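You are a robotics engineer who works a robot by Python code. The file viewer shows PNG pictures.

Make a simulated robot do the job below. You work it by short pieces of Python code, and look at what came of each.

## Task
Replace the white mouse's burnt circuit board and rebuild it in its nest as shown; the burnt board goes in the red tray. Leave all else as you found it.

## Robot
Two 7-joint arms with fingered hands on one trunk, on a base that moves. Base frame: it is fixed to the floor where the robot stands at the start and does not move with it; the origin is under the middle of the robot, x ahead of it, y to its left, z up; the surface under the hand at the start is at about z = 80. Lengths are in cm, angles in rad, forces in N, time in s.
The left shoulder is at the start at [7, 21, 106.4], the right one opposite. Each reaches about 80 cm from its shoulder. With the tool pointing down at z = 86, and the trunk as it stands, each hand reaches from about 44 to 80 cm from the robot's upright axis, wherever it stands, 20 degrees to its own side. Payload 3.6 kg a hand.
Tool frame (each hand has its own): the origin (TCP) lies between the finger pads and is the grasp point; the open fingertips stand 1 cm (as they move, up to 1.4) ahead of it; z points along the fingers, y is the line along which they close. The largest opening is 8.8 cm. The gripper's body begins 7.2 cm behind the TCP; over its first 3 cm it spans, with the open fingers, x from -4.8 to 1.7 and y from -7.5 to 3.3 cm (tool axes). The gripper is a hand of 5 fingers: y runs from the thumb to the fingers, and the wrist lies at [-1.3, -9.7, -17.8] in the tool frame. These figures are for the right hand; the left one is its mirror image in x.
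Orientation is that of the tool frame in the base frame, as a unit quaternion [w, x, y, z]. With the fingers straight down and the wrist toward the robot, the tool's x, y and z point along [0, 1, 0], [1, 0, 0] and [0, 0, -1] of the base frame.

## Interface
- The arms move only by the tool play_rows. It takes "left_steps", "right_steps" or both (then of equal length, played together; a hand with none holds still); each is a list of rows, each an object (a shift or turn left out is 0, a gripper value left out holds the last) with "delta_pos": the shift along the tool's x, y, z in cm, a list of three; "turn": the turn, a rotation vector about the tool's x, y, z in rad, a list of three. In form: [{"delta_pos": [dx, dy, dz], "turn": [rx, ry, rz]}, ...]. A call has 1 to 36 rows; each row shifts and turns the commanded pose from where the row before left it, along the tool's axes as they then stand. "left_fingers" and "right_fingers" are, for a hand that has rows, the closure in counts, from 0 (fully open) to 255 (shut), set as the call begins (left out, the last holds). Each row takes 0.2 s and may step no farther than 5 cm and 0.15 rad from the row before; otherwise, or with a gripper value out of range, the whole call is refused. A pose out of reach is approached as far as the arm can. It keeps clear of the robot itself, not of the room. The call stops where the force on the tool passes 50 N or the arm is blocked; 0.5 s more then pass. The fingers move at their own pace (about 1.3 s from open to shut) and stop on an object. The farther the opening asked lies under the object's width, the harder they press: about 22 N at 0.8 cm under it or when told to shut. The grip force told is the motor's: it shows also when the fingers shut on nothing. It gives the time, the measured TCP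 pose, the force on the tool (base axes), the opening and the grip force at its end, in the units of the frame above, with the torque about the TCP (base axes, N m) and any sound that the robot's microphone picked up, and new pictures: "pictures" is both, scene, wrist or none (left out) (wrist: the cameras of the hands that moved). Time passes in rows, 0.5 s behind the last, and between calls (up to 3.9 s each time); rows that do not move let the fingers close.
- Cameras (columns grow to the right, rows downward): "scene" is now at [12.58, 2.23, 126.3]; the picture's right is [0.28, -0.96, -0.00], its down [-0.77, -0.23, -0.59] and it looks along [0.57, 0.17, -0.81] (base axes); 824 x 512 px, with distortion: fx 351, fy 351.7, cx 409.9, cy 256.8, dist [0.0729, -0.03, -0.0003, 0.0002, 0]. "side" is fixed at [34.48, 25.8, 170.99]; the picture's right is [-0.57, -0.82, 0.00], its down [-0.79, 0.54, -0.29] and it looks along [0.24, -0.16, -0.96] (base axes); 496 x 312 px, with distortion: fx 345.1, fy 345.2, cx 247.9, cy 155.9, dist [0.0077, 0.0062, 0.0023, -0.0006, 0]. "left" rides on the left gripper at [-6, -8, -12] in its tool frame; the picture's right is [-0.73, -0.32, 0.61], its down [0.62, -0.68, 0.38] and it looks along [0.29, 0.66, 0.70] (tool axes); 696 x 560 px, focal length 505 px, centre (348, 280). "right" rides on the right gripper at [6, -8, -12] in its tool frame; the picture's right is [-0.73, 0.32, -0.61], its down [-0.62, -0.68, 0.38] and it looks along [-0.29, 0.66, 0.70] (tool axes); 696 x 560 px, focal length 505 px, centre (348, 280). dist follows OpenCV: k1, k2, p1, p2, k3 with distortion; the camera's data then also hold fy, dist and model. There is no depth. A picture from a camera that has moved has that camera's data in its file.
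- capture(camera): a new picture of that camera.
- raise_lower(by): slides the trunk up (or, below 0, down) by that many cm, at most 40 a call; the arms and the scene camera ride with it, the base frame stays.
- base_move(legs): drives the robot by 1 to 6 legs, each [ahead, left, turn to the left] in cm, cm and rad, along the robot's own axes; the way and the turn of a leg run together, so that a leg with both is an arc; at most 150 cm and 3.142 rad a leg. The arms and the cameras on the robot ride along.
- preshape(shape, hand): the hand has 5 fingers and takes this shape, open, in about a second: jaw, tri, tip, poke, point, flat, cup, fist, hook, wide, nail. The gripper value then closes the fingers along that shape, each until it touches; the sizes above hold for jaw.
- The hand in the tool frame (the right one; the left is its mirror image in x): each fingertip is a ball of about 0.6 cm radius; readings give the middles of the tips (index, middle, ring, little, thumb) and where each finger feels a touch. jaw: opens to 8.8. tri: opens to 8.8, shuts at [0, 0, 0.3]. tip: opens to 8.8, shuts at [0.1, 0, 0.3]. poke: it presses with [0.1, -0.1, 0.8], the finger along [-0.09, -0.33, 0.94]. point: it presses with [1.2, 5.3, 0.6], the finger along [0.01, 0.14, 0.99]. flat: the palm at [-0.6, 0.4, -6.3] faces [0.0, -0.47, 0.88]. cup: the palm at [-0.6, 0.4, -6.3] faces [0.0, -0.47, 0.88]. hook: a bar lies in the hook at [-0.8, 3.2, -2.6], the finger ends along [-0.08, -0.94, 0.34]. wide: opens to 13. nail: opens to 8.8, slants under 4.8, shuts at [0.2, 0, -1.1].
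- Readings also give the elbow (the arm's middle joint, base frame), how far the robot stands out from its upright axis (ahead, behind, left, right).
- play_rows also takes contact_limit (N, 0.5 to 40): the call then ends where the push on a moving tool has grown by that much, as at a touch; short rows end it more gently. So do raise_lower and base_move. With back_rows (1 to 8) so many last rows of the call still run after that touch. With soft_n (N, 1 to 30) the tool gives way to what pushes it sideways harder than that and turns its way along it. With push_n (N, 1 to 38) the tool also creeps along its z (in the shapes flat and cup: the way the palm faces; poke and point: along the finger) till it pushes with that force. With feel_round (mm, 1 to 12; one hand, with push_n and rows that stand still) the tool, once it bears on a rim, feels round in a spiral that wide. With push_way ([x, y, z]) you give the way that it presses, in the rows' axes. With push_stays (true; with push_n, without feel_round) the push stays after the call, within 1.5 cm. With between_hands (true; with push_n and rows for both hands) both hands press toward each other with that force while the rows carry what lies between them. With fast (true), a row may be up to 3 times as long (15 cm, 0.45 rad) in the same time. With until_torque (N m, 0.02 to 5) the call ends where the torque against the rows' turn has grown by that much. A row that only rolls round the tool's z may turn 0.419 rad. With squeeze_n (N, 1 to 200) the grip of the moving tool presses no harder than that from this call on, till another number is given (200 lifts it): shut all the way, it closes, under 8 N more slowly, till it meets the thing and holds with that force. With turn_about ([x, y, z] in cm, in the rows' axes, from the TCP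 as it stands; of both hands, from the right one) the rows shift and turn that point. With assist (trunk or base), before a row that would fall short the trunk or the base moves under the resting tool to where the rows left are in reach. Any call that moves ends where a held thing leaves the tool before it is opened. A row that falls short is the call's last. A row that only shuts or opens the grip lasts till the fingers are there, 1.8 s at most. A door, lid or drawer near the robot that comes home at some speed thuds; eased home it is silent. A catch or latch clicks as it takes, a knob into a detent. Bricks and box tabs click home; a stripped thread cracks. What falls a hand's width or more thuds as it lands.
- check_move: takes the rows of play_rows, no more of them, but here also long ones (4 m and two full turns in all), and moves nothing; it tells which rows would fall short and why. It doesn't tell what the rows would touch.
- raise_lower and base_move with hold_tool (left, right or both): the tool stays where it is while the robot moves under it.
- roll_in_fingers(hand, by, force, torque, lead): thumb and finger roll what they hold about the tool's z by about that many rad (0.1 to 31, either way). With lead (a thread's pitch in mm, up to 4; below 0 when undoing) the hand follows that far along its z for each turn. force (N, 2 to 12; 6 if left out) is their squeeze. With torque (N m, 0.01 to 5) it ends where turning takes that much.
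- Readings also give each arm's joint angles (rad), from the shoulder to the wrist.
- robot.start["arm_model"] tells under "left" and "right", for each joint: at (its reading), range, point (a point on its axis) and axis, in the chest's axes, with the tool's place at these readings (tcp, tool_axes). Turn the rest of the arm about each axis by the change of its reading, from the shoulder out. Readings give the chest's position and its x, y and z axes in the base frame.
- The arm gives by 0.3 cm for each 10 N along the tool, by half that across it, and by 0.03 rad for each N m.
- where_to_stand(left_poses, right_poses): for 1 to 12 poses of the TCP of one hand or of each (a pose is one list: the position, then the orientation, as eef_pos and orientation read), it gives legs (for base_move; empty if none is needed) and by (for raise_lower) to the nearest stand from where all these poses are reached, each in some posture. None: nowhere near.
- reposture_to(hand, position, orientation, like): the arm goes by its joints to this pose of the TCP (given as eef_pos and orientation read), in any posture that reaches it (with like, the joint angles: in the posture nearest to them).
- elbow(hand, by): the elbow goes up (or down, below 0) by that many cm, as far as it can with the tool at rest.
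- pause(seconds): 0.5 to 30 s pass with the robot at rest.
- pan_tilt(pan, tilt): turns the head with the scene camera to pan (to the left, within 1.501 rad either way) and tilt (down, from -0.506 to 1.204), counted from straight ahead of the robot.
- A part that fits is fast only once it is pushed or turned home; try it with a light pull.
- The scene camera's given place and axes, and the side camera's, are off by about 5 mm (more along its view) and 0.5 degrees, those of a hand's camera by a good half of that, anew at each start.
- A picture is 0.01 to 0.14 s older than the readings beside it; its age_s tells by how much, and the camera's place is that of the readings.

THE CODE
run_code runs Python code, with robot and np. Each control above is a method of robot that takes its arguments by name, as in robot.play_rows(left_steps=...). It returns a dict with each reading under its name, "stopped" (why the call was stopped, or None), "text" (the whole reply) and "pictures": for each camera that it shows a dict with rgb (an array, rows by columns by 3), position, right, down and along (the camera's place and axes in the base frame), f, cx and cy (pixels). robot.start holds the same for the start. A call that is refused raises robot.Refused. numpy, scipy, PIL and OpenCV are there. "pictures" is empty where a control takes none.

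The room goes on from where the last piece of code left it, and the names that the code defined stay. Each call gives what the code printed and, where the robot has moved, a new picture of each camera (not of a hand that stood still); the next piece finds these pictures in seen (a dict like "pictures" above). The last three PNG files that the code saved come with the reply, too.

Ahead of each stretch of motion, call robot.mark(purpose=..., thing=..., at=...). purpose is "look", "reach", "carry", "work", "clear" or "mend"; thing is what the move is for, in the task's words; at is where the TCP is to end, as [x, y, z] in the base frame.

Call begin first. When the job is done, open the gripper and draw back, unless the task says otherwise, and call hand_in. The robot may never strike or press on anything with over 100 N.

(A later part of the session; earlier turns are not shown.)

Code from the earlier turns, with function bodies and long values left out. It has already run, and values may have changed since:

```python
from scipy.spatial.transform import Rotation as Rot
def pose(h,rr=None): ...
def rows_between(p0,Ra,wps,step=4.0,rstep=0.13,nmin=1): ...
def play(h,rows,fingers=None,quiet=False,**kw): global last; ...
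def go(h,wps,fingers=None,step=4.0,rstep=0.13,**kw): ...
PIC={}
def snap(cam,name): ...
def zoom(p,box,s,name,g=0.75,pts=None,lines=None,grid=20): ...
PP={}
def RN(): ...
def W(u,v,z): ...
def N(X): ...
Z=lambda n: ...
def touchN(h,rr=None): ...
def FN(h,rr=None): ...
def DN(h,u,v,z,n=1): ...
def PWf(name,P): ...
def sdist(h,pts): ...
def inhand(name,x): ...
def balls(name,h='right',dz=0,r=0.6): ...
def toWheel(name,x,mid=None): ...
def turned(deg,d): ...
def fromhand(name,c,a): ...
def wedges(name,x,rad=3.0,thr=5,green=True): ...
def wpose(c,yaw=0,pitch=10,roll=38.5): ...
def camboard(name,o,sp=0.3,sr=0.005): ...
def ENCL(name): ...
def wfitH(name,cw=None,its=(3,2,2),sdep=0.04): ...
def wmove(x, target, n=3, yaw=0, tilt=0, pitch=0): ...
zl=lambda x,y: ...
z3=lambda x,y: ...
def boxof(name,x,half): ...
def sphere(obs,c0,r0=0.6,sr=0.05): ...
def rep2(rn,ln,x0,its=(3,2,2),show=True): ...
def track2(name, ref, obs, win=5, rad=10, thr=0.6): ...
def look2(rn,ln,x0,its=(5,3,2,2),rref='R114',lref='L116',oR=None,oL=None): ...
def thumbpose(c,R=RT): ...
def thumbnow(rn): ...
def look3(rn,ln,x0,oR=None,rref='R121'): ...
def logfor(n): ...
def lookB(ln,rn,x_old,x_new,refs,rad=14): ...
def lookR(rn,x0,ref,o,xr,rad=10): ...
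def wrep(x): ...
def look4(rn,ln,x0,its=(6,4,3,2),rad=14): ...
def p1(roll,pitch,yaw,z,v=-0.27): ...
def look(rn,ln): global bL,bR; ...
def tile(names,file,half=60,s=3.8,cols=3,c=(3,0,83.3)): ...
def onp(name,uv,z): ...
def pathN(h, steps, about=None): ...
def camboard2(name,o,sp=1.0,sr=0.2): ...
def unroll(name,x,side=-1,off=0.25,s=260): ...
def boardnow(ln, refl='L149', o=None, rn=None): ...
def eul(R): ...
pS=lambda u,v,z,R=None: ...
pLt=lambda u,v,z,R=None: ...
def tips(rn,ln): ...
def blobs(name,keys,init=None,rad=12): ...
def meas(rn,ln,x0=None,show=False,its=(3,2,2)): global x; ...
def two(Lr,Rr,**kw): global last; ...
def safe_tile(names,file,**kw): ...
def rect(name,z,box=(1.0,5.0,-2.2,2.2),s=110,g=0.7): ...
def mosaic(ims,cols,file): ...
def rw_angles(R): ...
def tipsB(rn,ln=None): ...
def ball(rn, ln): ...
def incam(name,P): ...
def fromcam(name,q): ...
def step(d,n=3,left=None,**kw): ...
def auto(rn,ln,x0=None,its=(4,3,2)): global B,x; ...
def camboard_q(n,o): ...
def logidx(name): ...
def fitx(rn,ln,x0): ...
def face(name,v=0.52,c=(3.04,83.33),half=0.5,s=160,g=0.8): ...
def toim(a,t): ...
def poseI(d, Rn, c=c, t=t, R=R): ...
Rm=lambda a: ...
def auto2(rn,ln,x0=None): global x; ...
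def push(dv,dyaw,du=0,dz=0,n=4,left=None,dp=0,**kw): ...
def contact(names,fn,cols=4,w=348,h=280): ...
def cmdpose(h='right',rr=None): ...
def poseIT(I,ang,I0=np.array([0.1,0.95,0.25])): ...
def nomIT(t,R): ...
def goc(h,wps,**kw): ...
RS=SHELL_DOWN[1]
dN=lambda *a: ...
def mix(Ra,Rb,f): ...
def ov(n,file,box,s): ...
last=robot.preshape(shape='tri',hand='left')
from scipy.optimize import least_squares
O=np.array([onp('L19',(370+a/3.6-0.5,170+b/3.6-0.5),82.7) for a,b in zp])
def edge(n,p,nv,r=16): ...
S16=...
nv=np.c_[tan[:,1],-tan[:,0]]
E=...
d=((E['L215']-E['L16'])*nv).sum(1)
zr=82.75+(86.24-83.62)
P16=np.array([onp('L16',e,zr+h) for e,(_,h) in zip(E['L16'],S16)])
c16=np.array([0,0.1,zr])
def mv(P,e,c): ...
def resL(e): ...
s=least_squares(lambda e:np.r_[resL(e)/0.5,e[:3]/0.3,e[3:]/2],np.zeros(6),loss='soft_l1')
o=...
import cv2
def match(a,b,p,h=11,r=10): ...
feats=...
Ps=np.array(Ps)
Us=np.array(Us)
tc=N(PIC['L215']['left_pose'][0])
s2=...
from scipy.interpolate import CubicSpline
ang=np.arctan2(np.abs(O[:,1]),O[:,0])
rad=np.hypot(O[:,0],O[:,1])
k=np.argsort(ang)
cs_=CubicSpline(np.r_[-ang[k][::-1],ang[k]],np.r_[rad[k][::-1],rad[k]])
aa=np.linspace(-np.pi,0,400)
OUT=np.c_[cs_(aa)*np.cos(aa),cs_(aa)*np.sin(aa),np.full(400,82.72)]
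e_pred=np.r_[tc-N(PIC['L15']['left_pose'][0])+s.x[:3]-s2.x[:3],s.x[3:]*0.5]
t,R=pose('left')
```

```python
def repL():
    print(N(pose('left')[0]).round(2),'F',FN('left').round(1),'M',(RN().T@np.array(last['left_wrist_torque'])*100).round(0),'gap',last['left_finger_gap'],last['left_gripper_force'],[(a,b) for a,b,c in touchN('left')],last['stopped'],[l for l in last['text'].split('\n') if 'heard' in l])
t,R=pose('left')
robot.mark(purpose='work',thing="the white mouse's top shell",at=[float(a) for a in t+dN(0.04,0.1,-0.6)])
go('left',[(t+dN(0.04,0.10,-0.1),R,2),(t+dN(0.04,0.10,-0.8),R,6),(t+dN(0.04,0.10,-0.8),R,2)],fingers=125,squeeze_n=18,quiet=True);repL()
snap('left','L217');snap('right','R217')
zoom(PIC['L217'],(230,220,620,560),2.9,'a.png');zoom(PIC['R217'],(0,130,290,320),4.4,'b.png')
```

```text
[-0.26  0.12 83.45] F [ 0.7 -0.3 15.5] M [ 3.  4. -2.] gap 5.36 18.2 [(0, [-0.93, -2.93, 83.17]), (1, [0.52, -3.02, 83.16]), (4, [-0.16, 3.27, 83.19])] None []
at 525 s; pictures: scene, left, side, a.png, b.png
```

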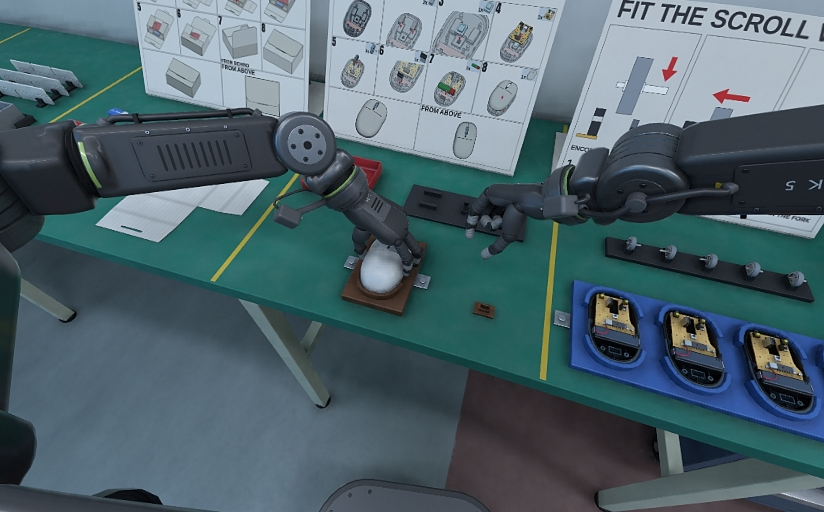

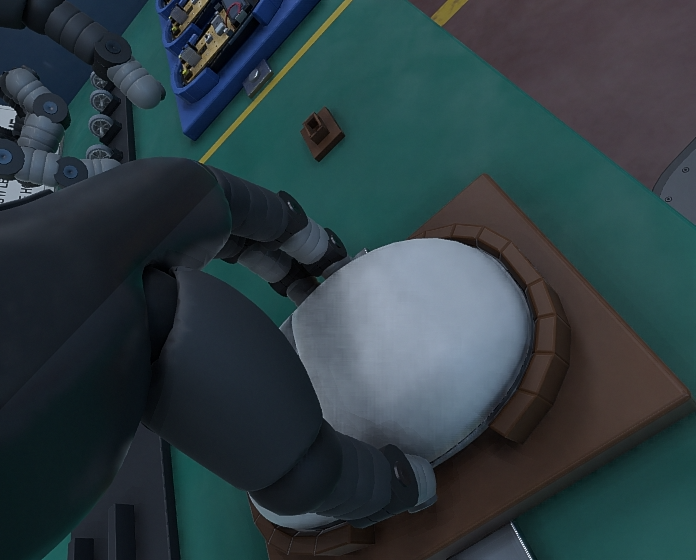

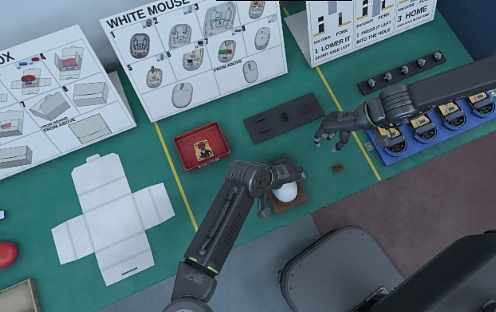

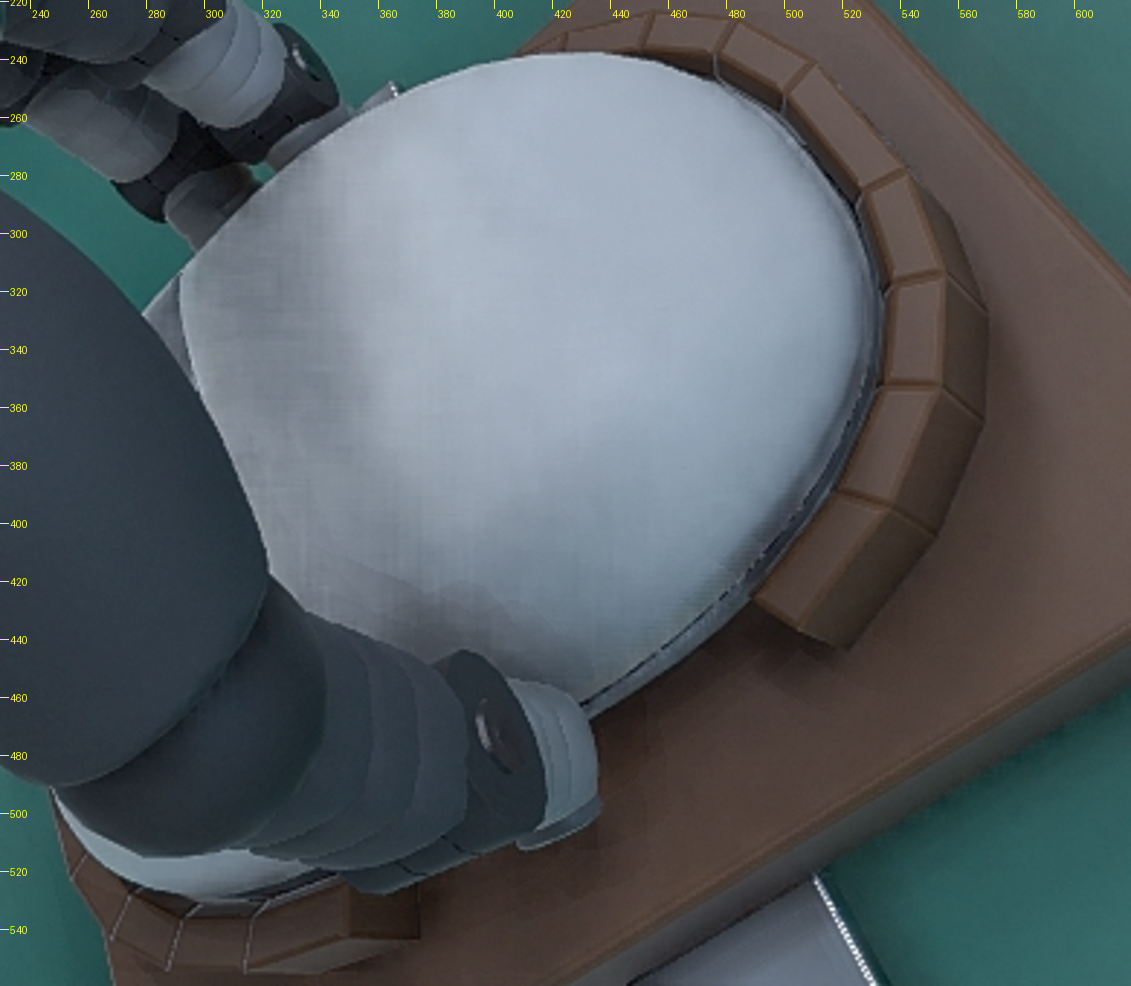

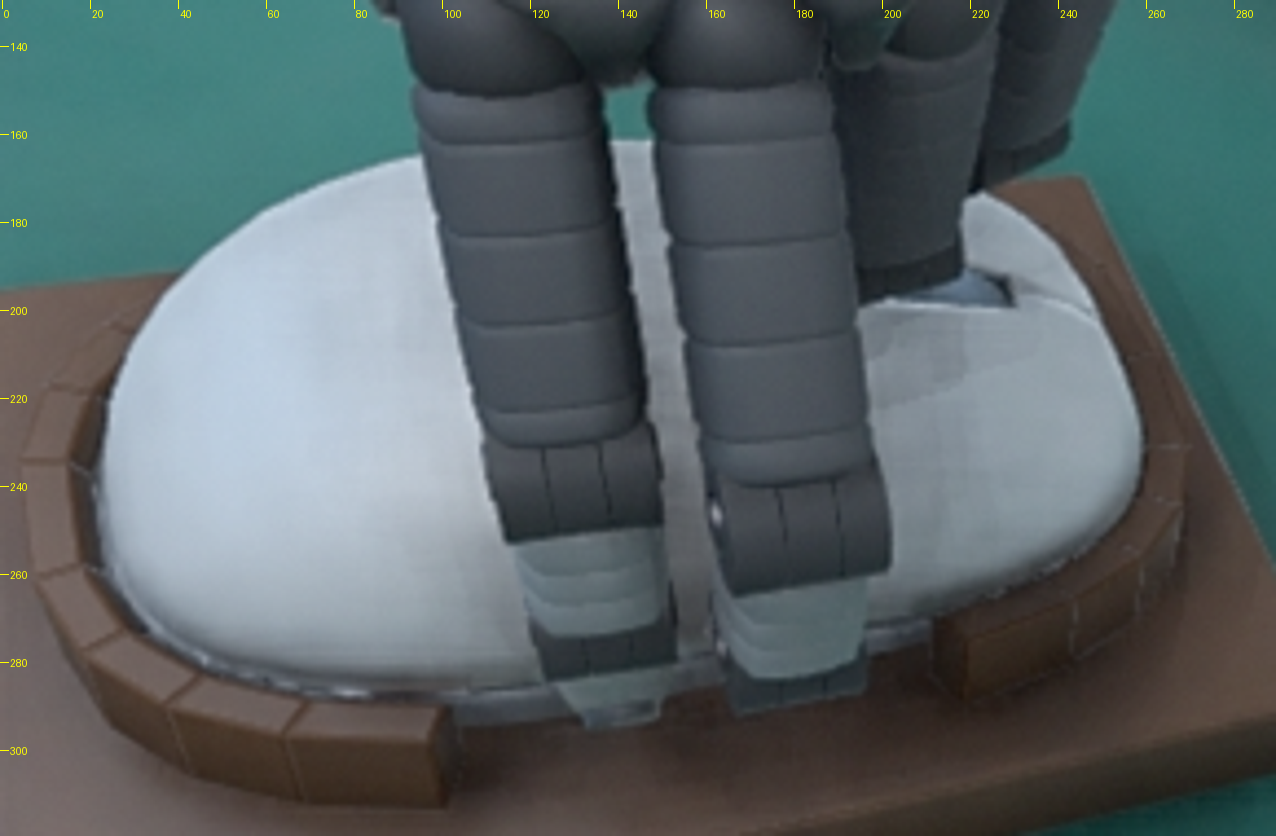

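```python
play('left',DN('left',0,0,-0.11,6)+Z(2),squeeze_n=22,quiet=True);repL()
snap('left','L218');snap('right','R218')
zoom(PIC['L218'],(230,220,620,560),2.9,'a.png');zoom(PIC['R218'],(0,130,290,320),4.4,'b.png')
```

```text
[-0.23  0.1  83.44] F [-1.3  0.2 17.4] M [ 5.  1. -6.] gap 5.29 21.8 [(0, [-1.0, -2.95, 83.14]), (1, [0.55, -2.99, 83.15]), (4, [-0.06, 3.31, 83.14])] None []
at 527 s; pictures: scene, side, a.png, b.png
```

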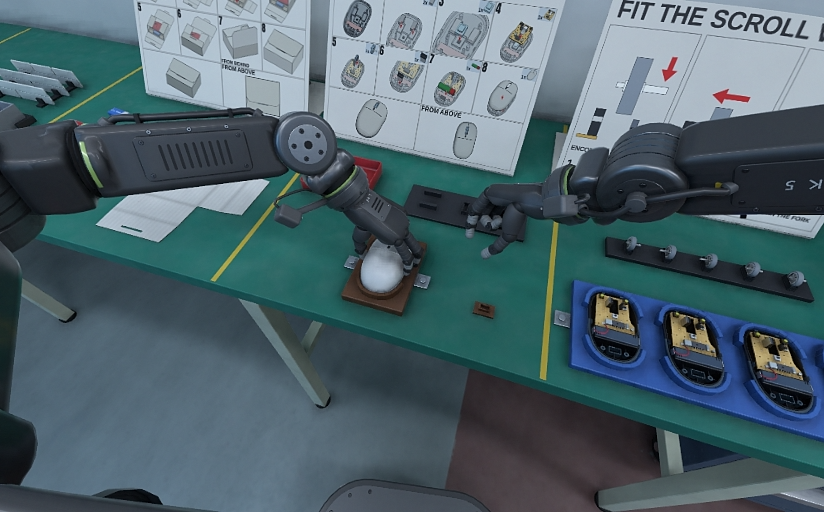

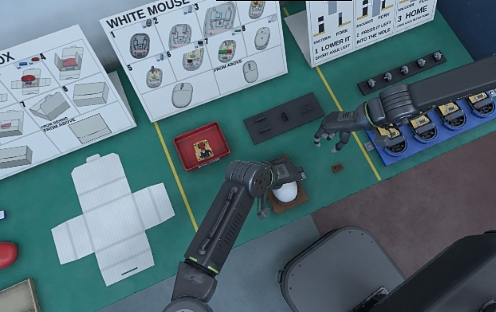

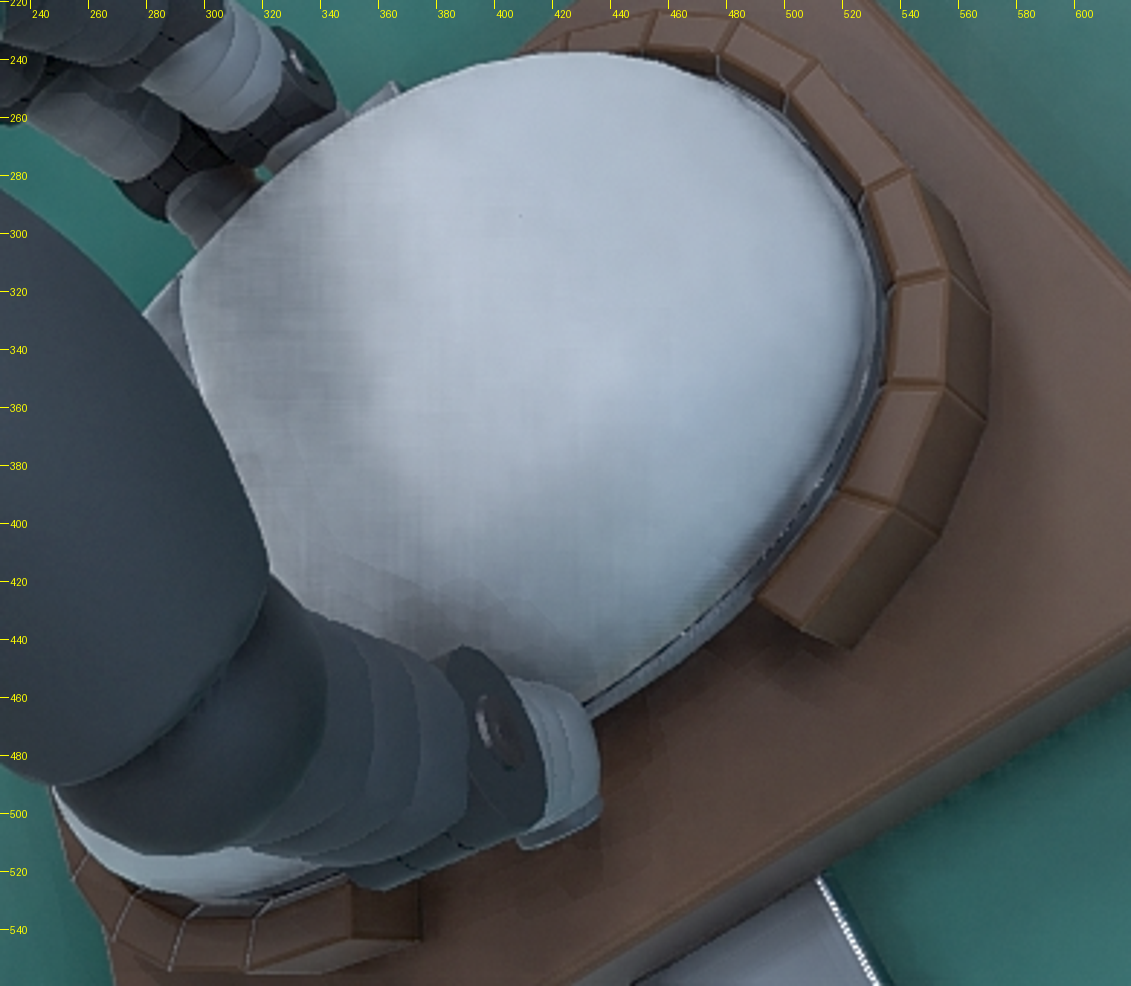

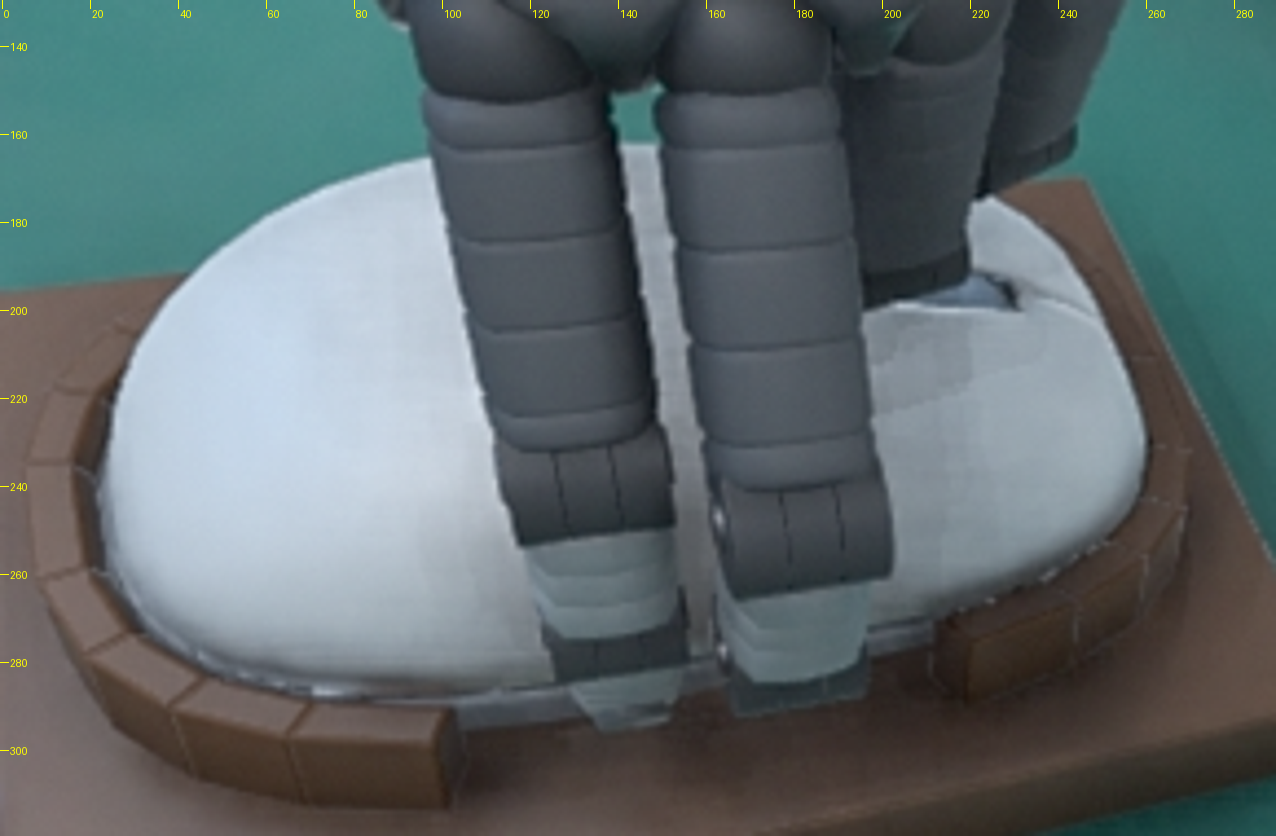

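```python
play('left',DN('left',0,0,-0.65,6)+Z(2),quiet=True);repL()
snap('left','L219');snap('right','R219')
zoom(PIC['L219'],(230,220,620,560),2.9,'a.png');zoom(PIC['R219'],(0,130,290,320),4.4,'b.png')
```

```text
[-0.32  0.09 83.37] F [-0.2  1.7 30.8] M [ 2.  2. -2.] gap 5.29 21.8 [(0, [-1.02, -3.02, 83.11]), (1, [0.39, -3.0, 83.13]), (4, [-0.28, 3.25, 83.05])] None []
at 529 s; pictures: scene, side, a.png, b.png
```

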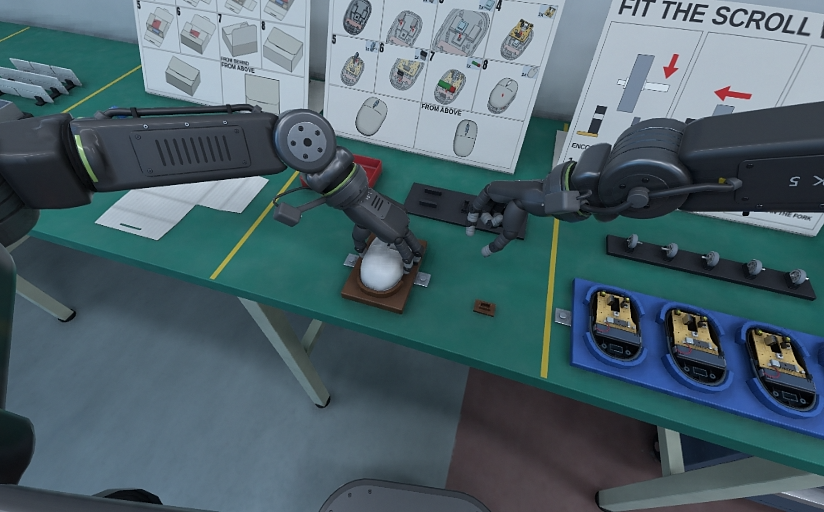

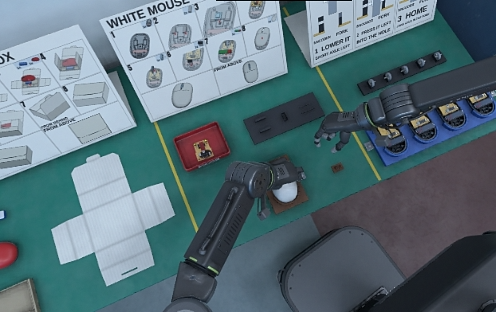

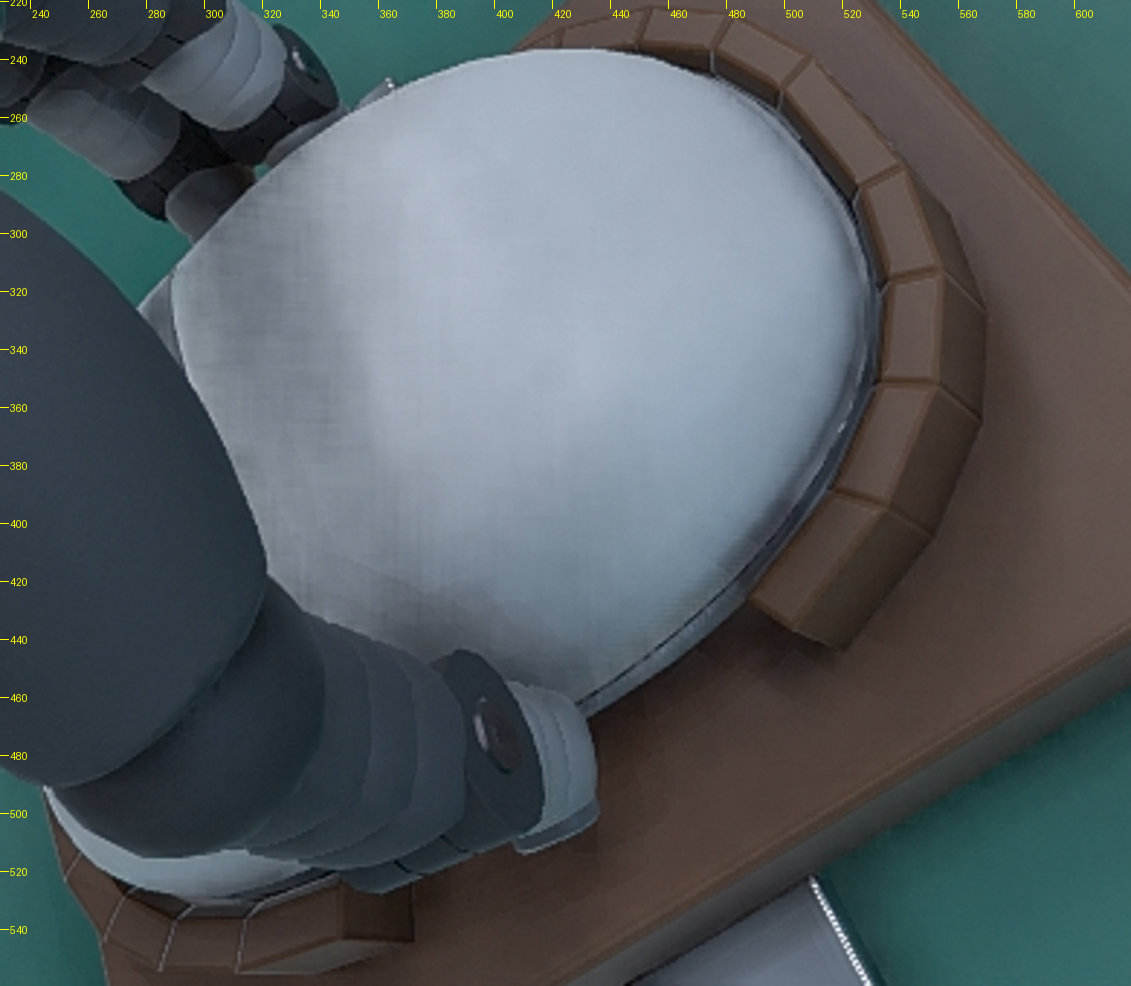

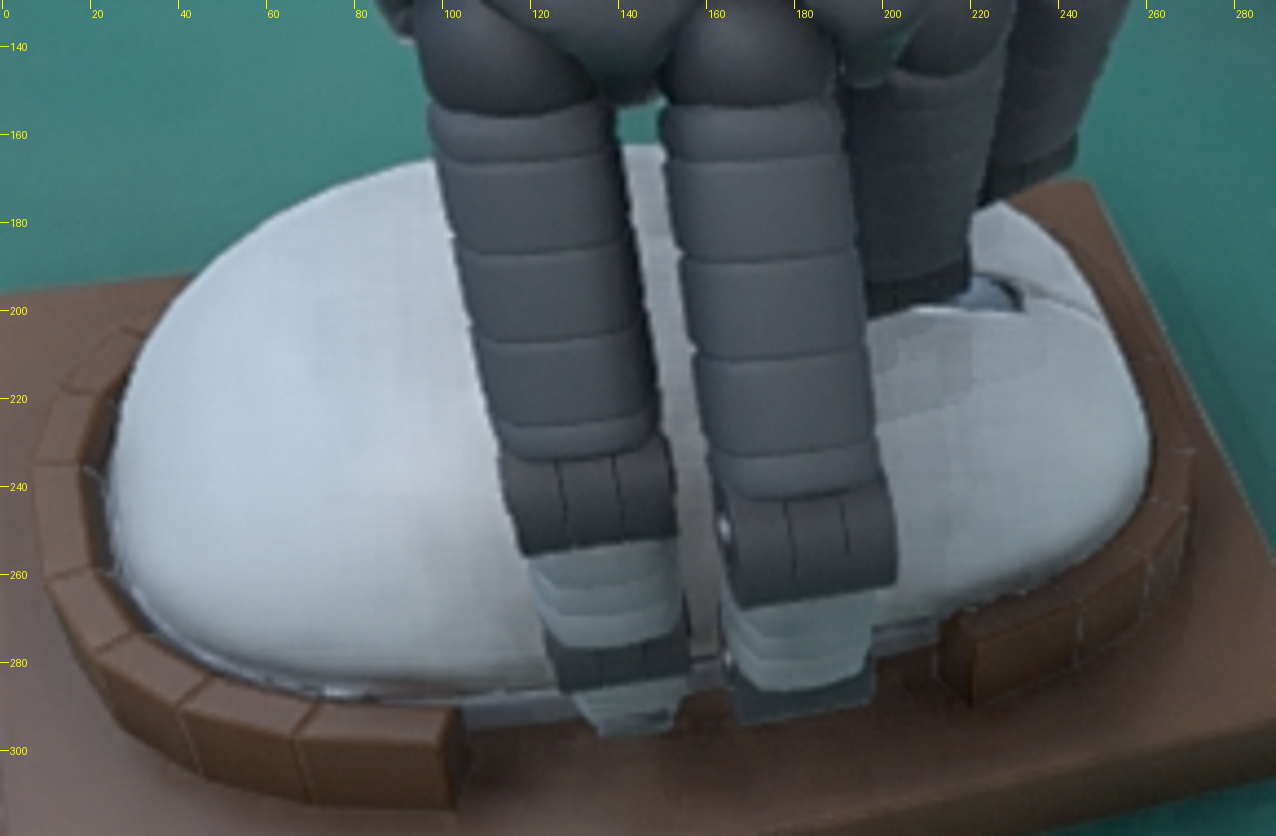

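```python
for n in ['L2','L3','L4','L5','L6','L7']: print(n,N(PIC[n]['left_pose'][0]).round(2))
zoom(PIC['L3'],(230,200,620,560),2.8,'a.png')
zoom(PIC['R2'],(0,220,330,500),3.7,'b.png')
zoom(PIC['L1'],(370,130,680,430),3.4,'c.png')
```

```text
L2 [-0.43  0.18 84.8 ]
L3 [-0.39 -0.13 83.05]
L4 [-0.2  -0.16 83.9 ]
L5 [-0.47 -0.06 83.51]
L6 [-0.54  0.04 84.19]
L7 [-0.46 -0.04 83.45]
at 529 s; pictures: a.png, b.png, c.png
```

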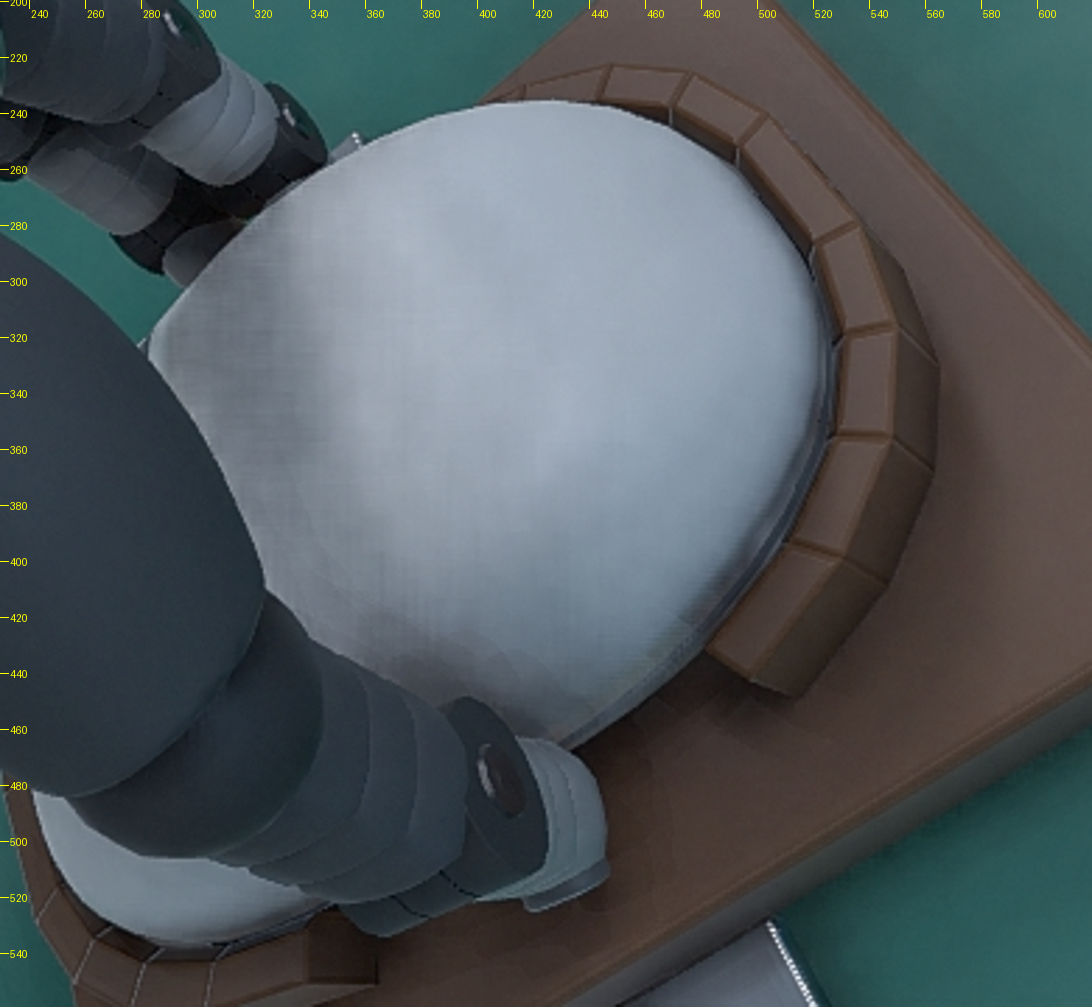

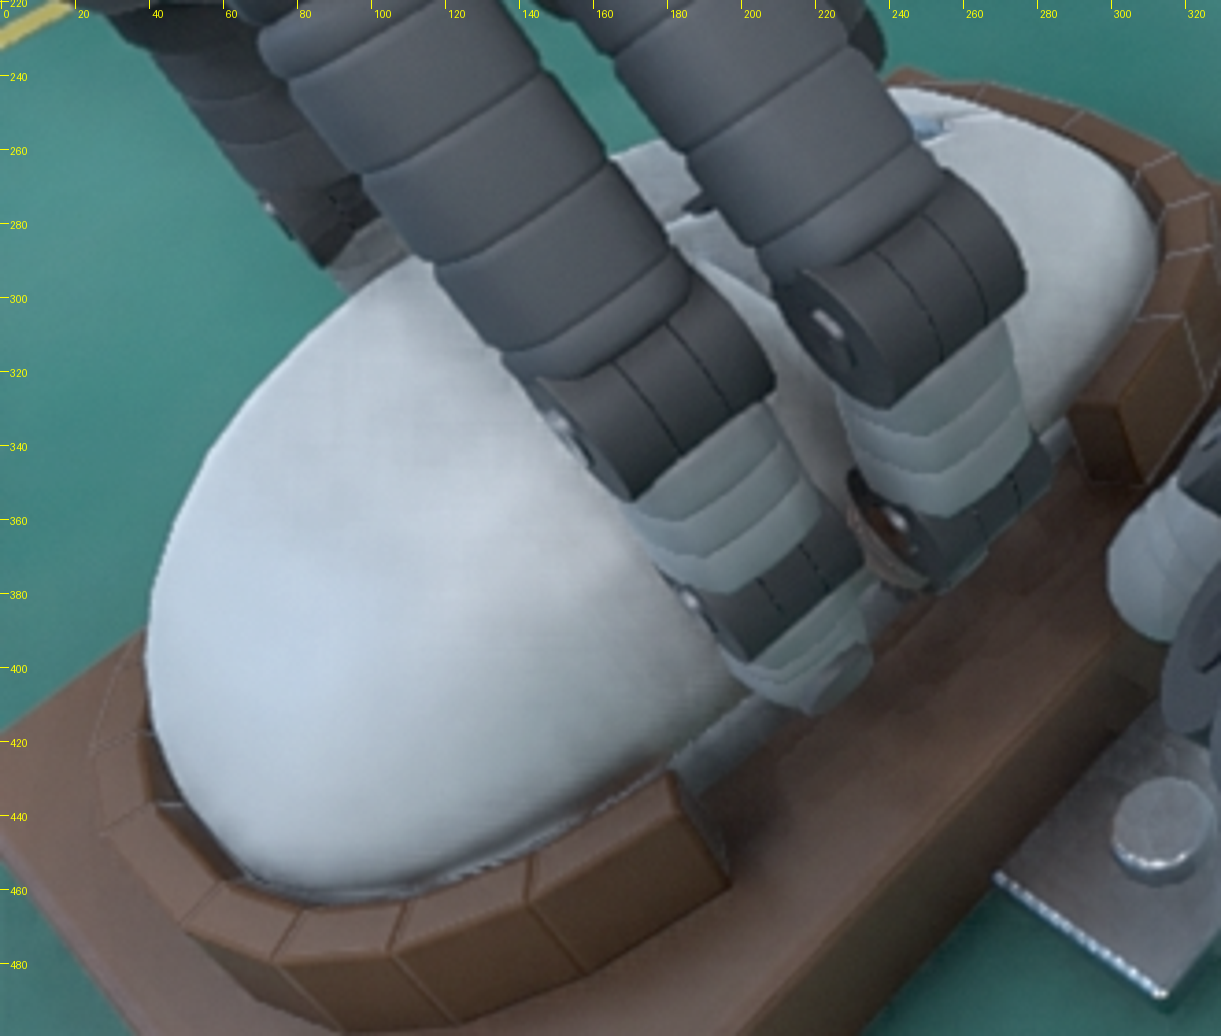

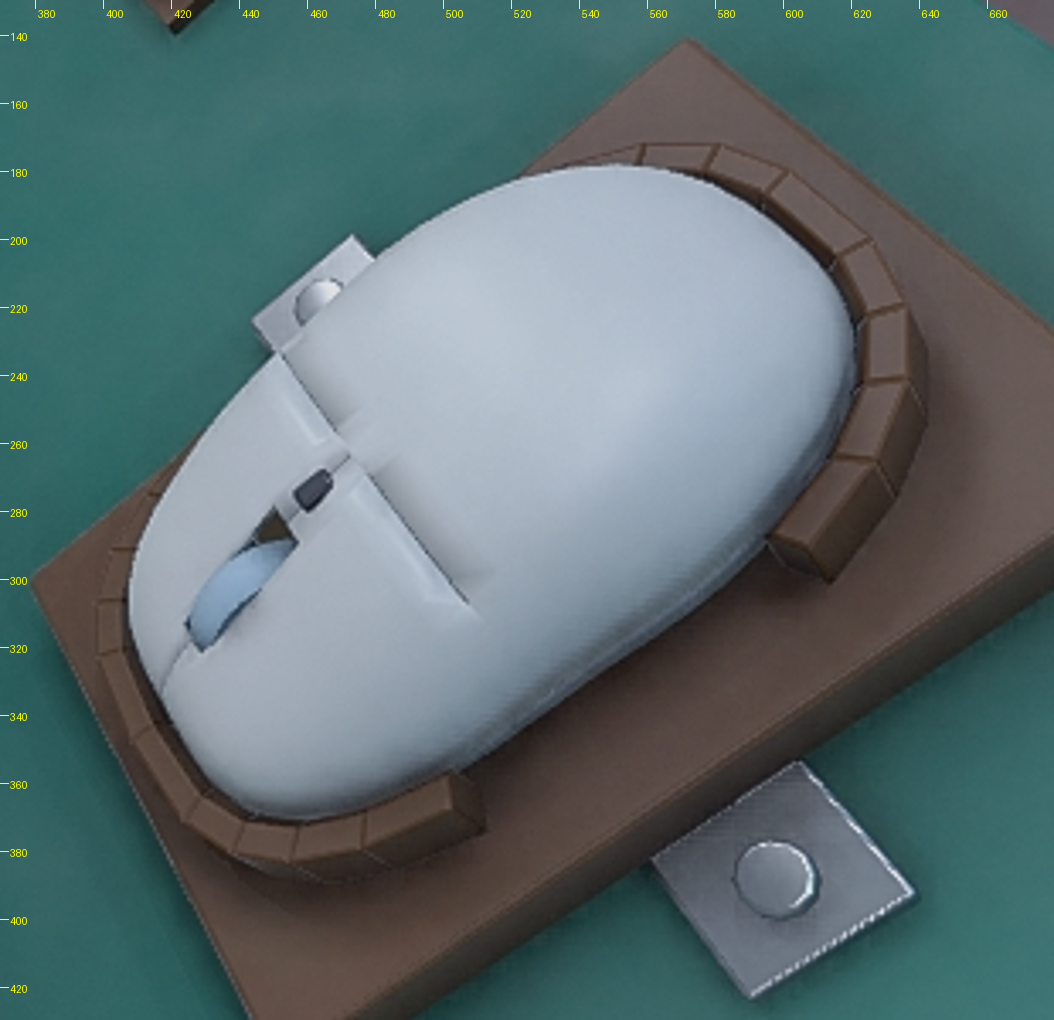

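```python
play('left',DN('left',0,0,-0.55,5)+Z(2),quiet=True);repL()
snap('left','L220');snap('right','R220')
zoom(PIC['L220'],(230,220,620,560),2.9,'a.png');zoom(PIC['R220'],(0,130,290,320),4.4,'b.png')
```

```text
[-0.25  0.03 83.11] F [-2.  1. 40.] M [ 3. -5. -2.] gap 5.33 21.7 [(0, [-0.96, -3.11, 82.81]), (1, [0.37, -3.03, 82.87]), (4, [-0.15, 3.27, 82.81])] None []
at 530 s; pictures: scene, side, a.png, b.png
```

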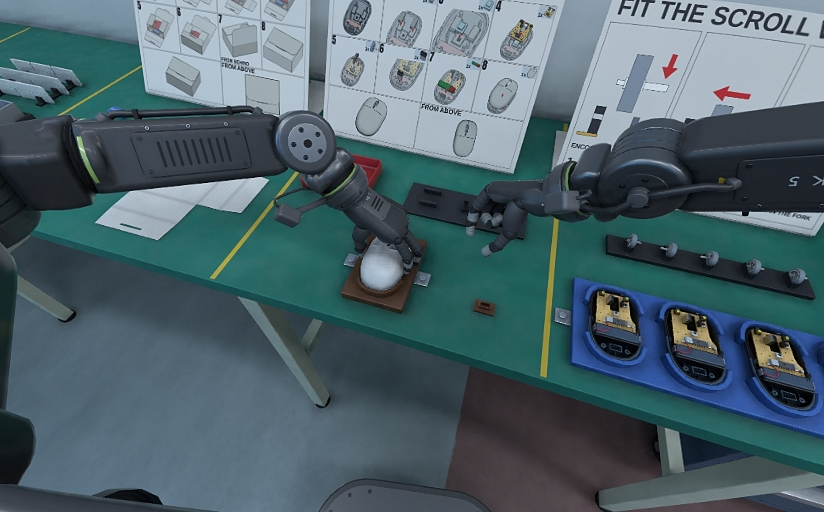

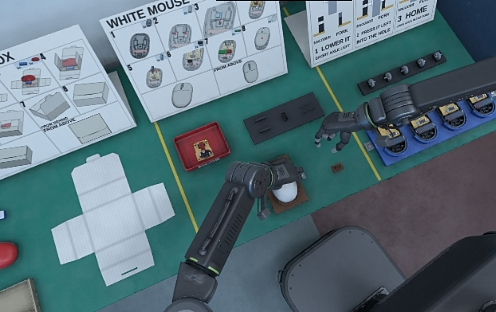

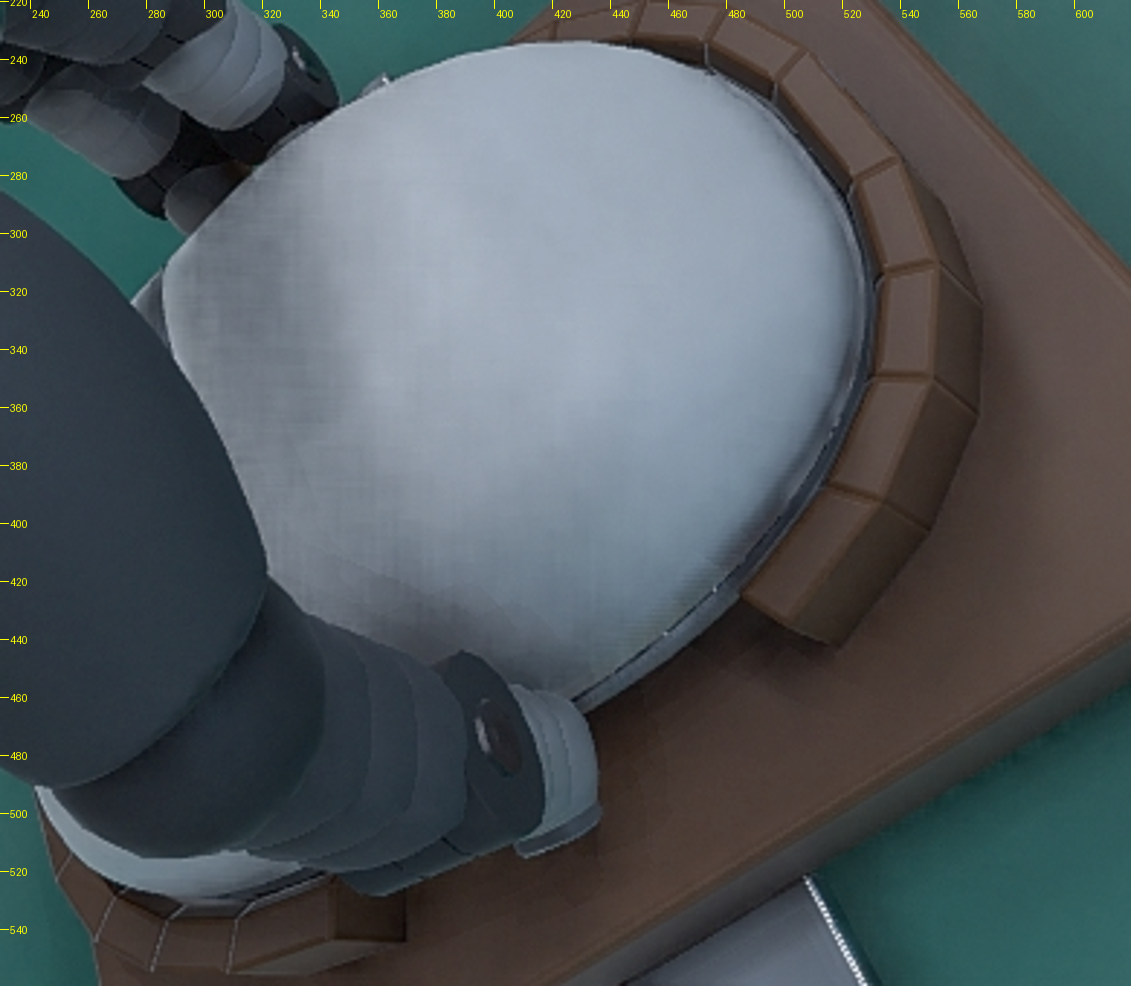

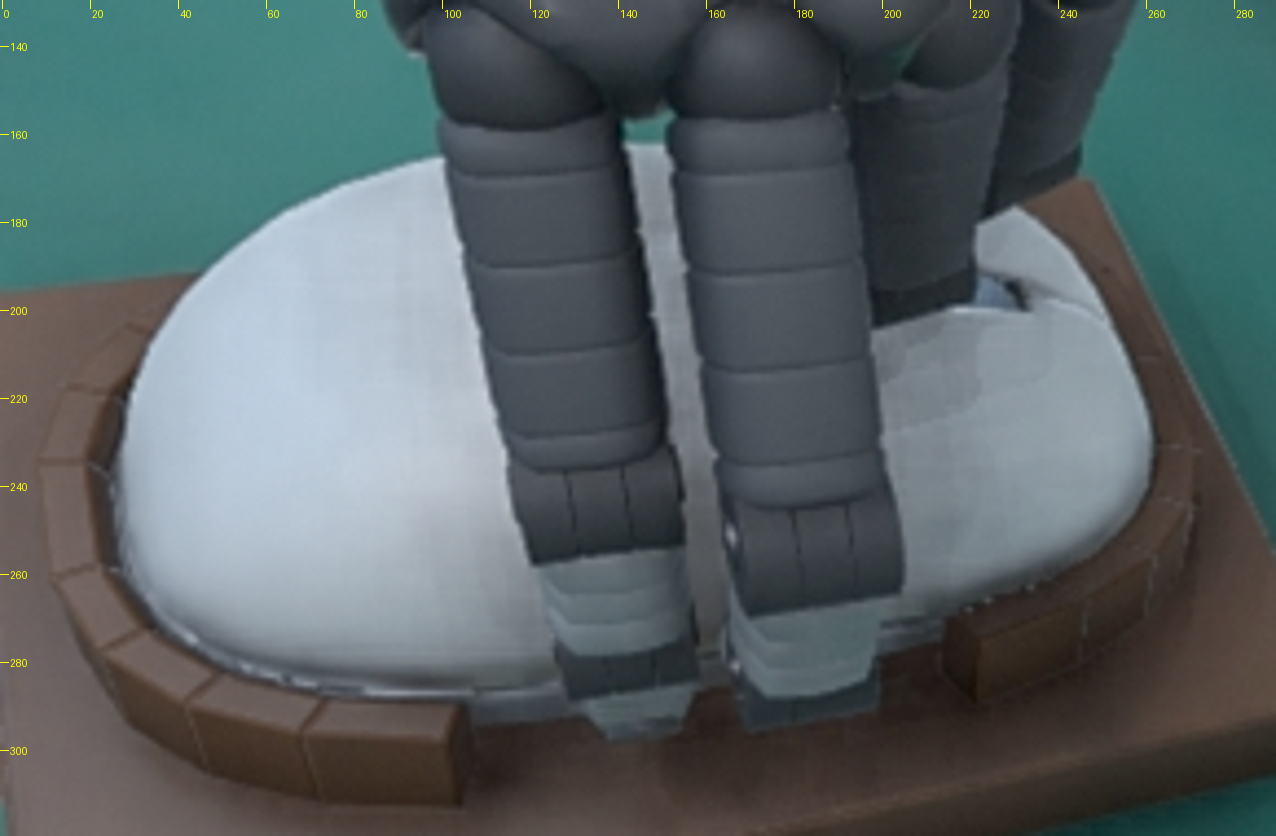

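```python
robot.mark(purpose='reach',thing="the white mouse's top shell",at=[float(a) for a in W(-0.6,0.13,86.7)])
play('left',DN('left',0,0,1.55,3),quiet=True);repL()
t,R=pose('left')
play('left',Z(2)+rows_between(t,R,[(t+dN(0,0,1.6),R,1),(W(-0.6,0.13,86.6),RS,2)]),fingers=55,quiet=True);repL()
snap('left','L221');snap('right','R221')
zoom(PIC['L221'],(270,250,660,560),2.9,'a.png');zoom(PIC['R221'],(0,110,290,320),4.4,'b.png')
```

```text
[-0.09  0.02 83.43] F [-1.5  0.  10.1] M [ 2. -4. -3.] gap 5.37 22.2 [(0, [-0.8, -3.03, 83.16]), (1, [0.57, -3.08, 83.11]), (4, [-0.1, 3.23, 83.11])] None []
[-0.61  0.27 86.4 ] F [0.  0.  0.3] M [ 1. -2. -1.] gap 6.95 0.0 [] None []
at 534 s; pictures: scene, left, side, a.png, b.png
```

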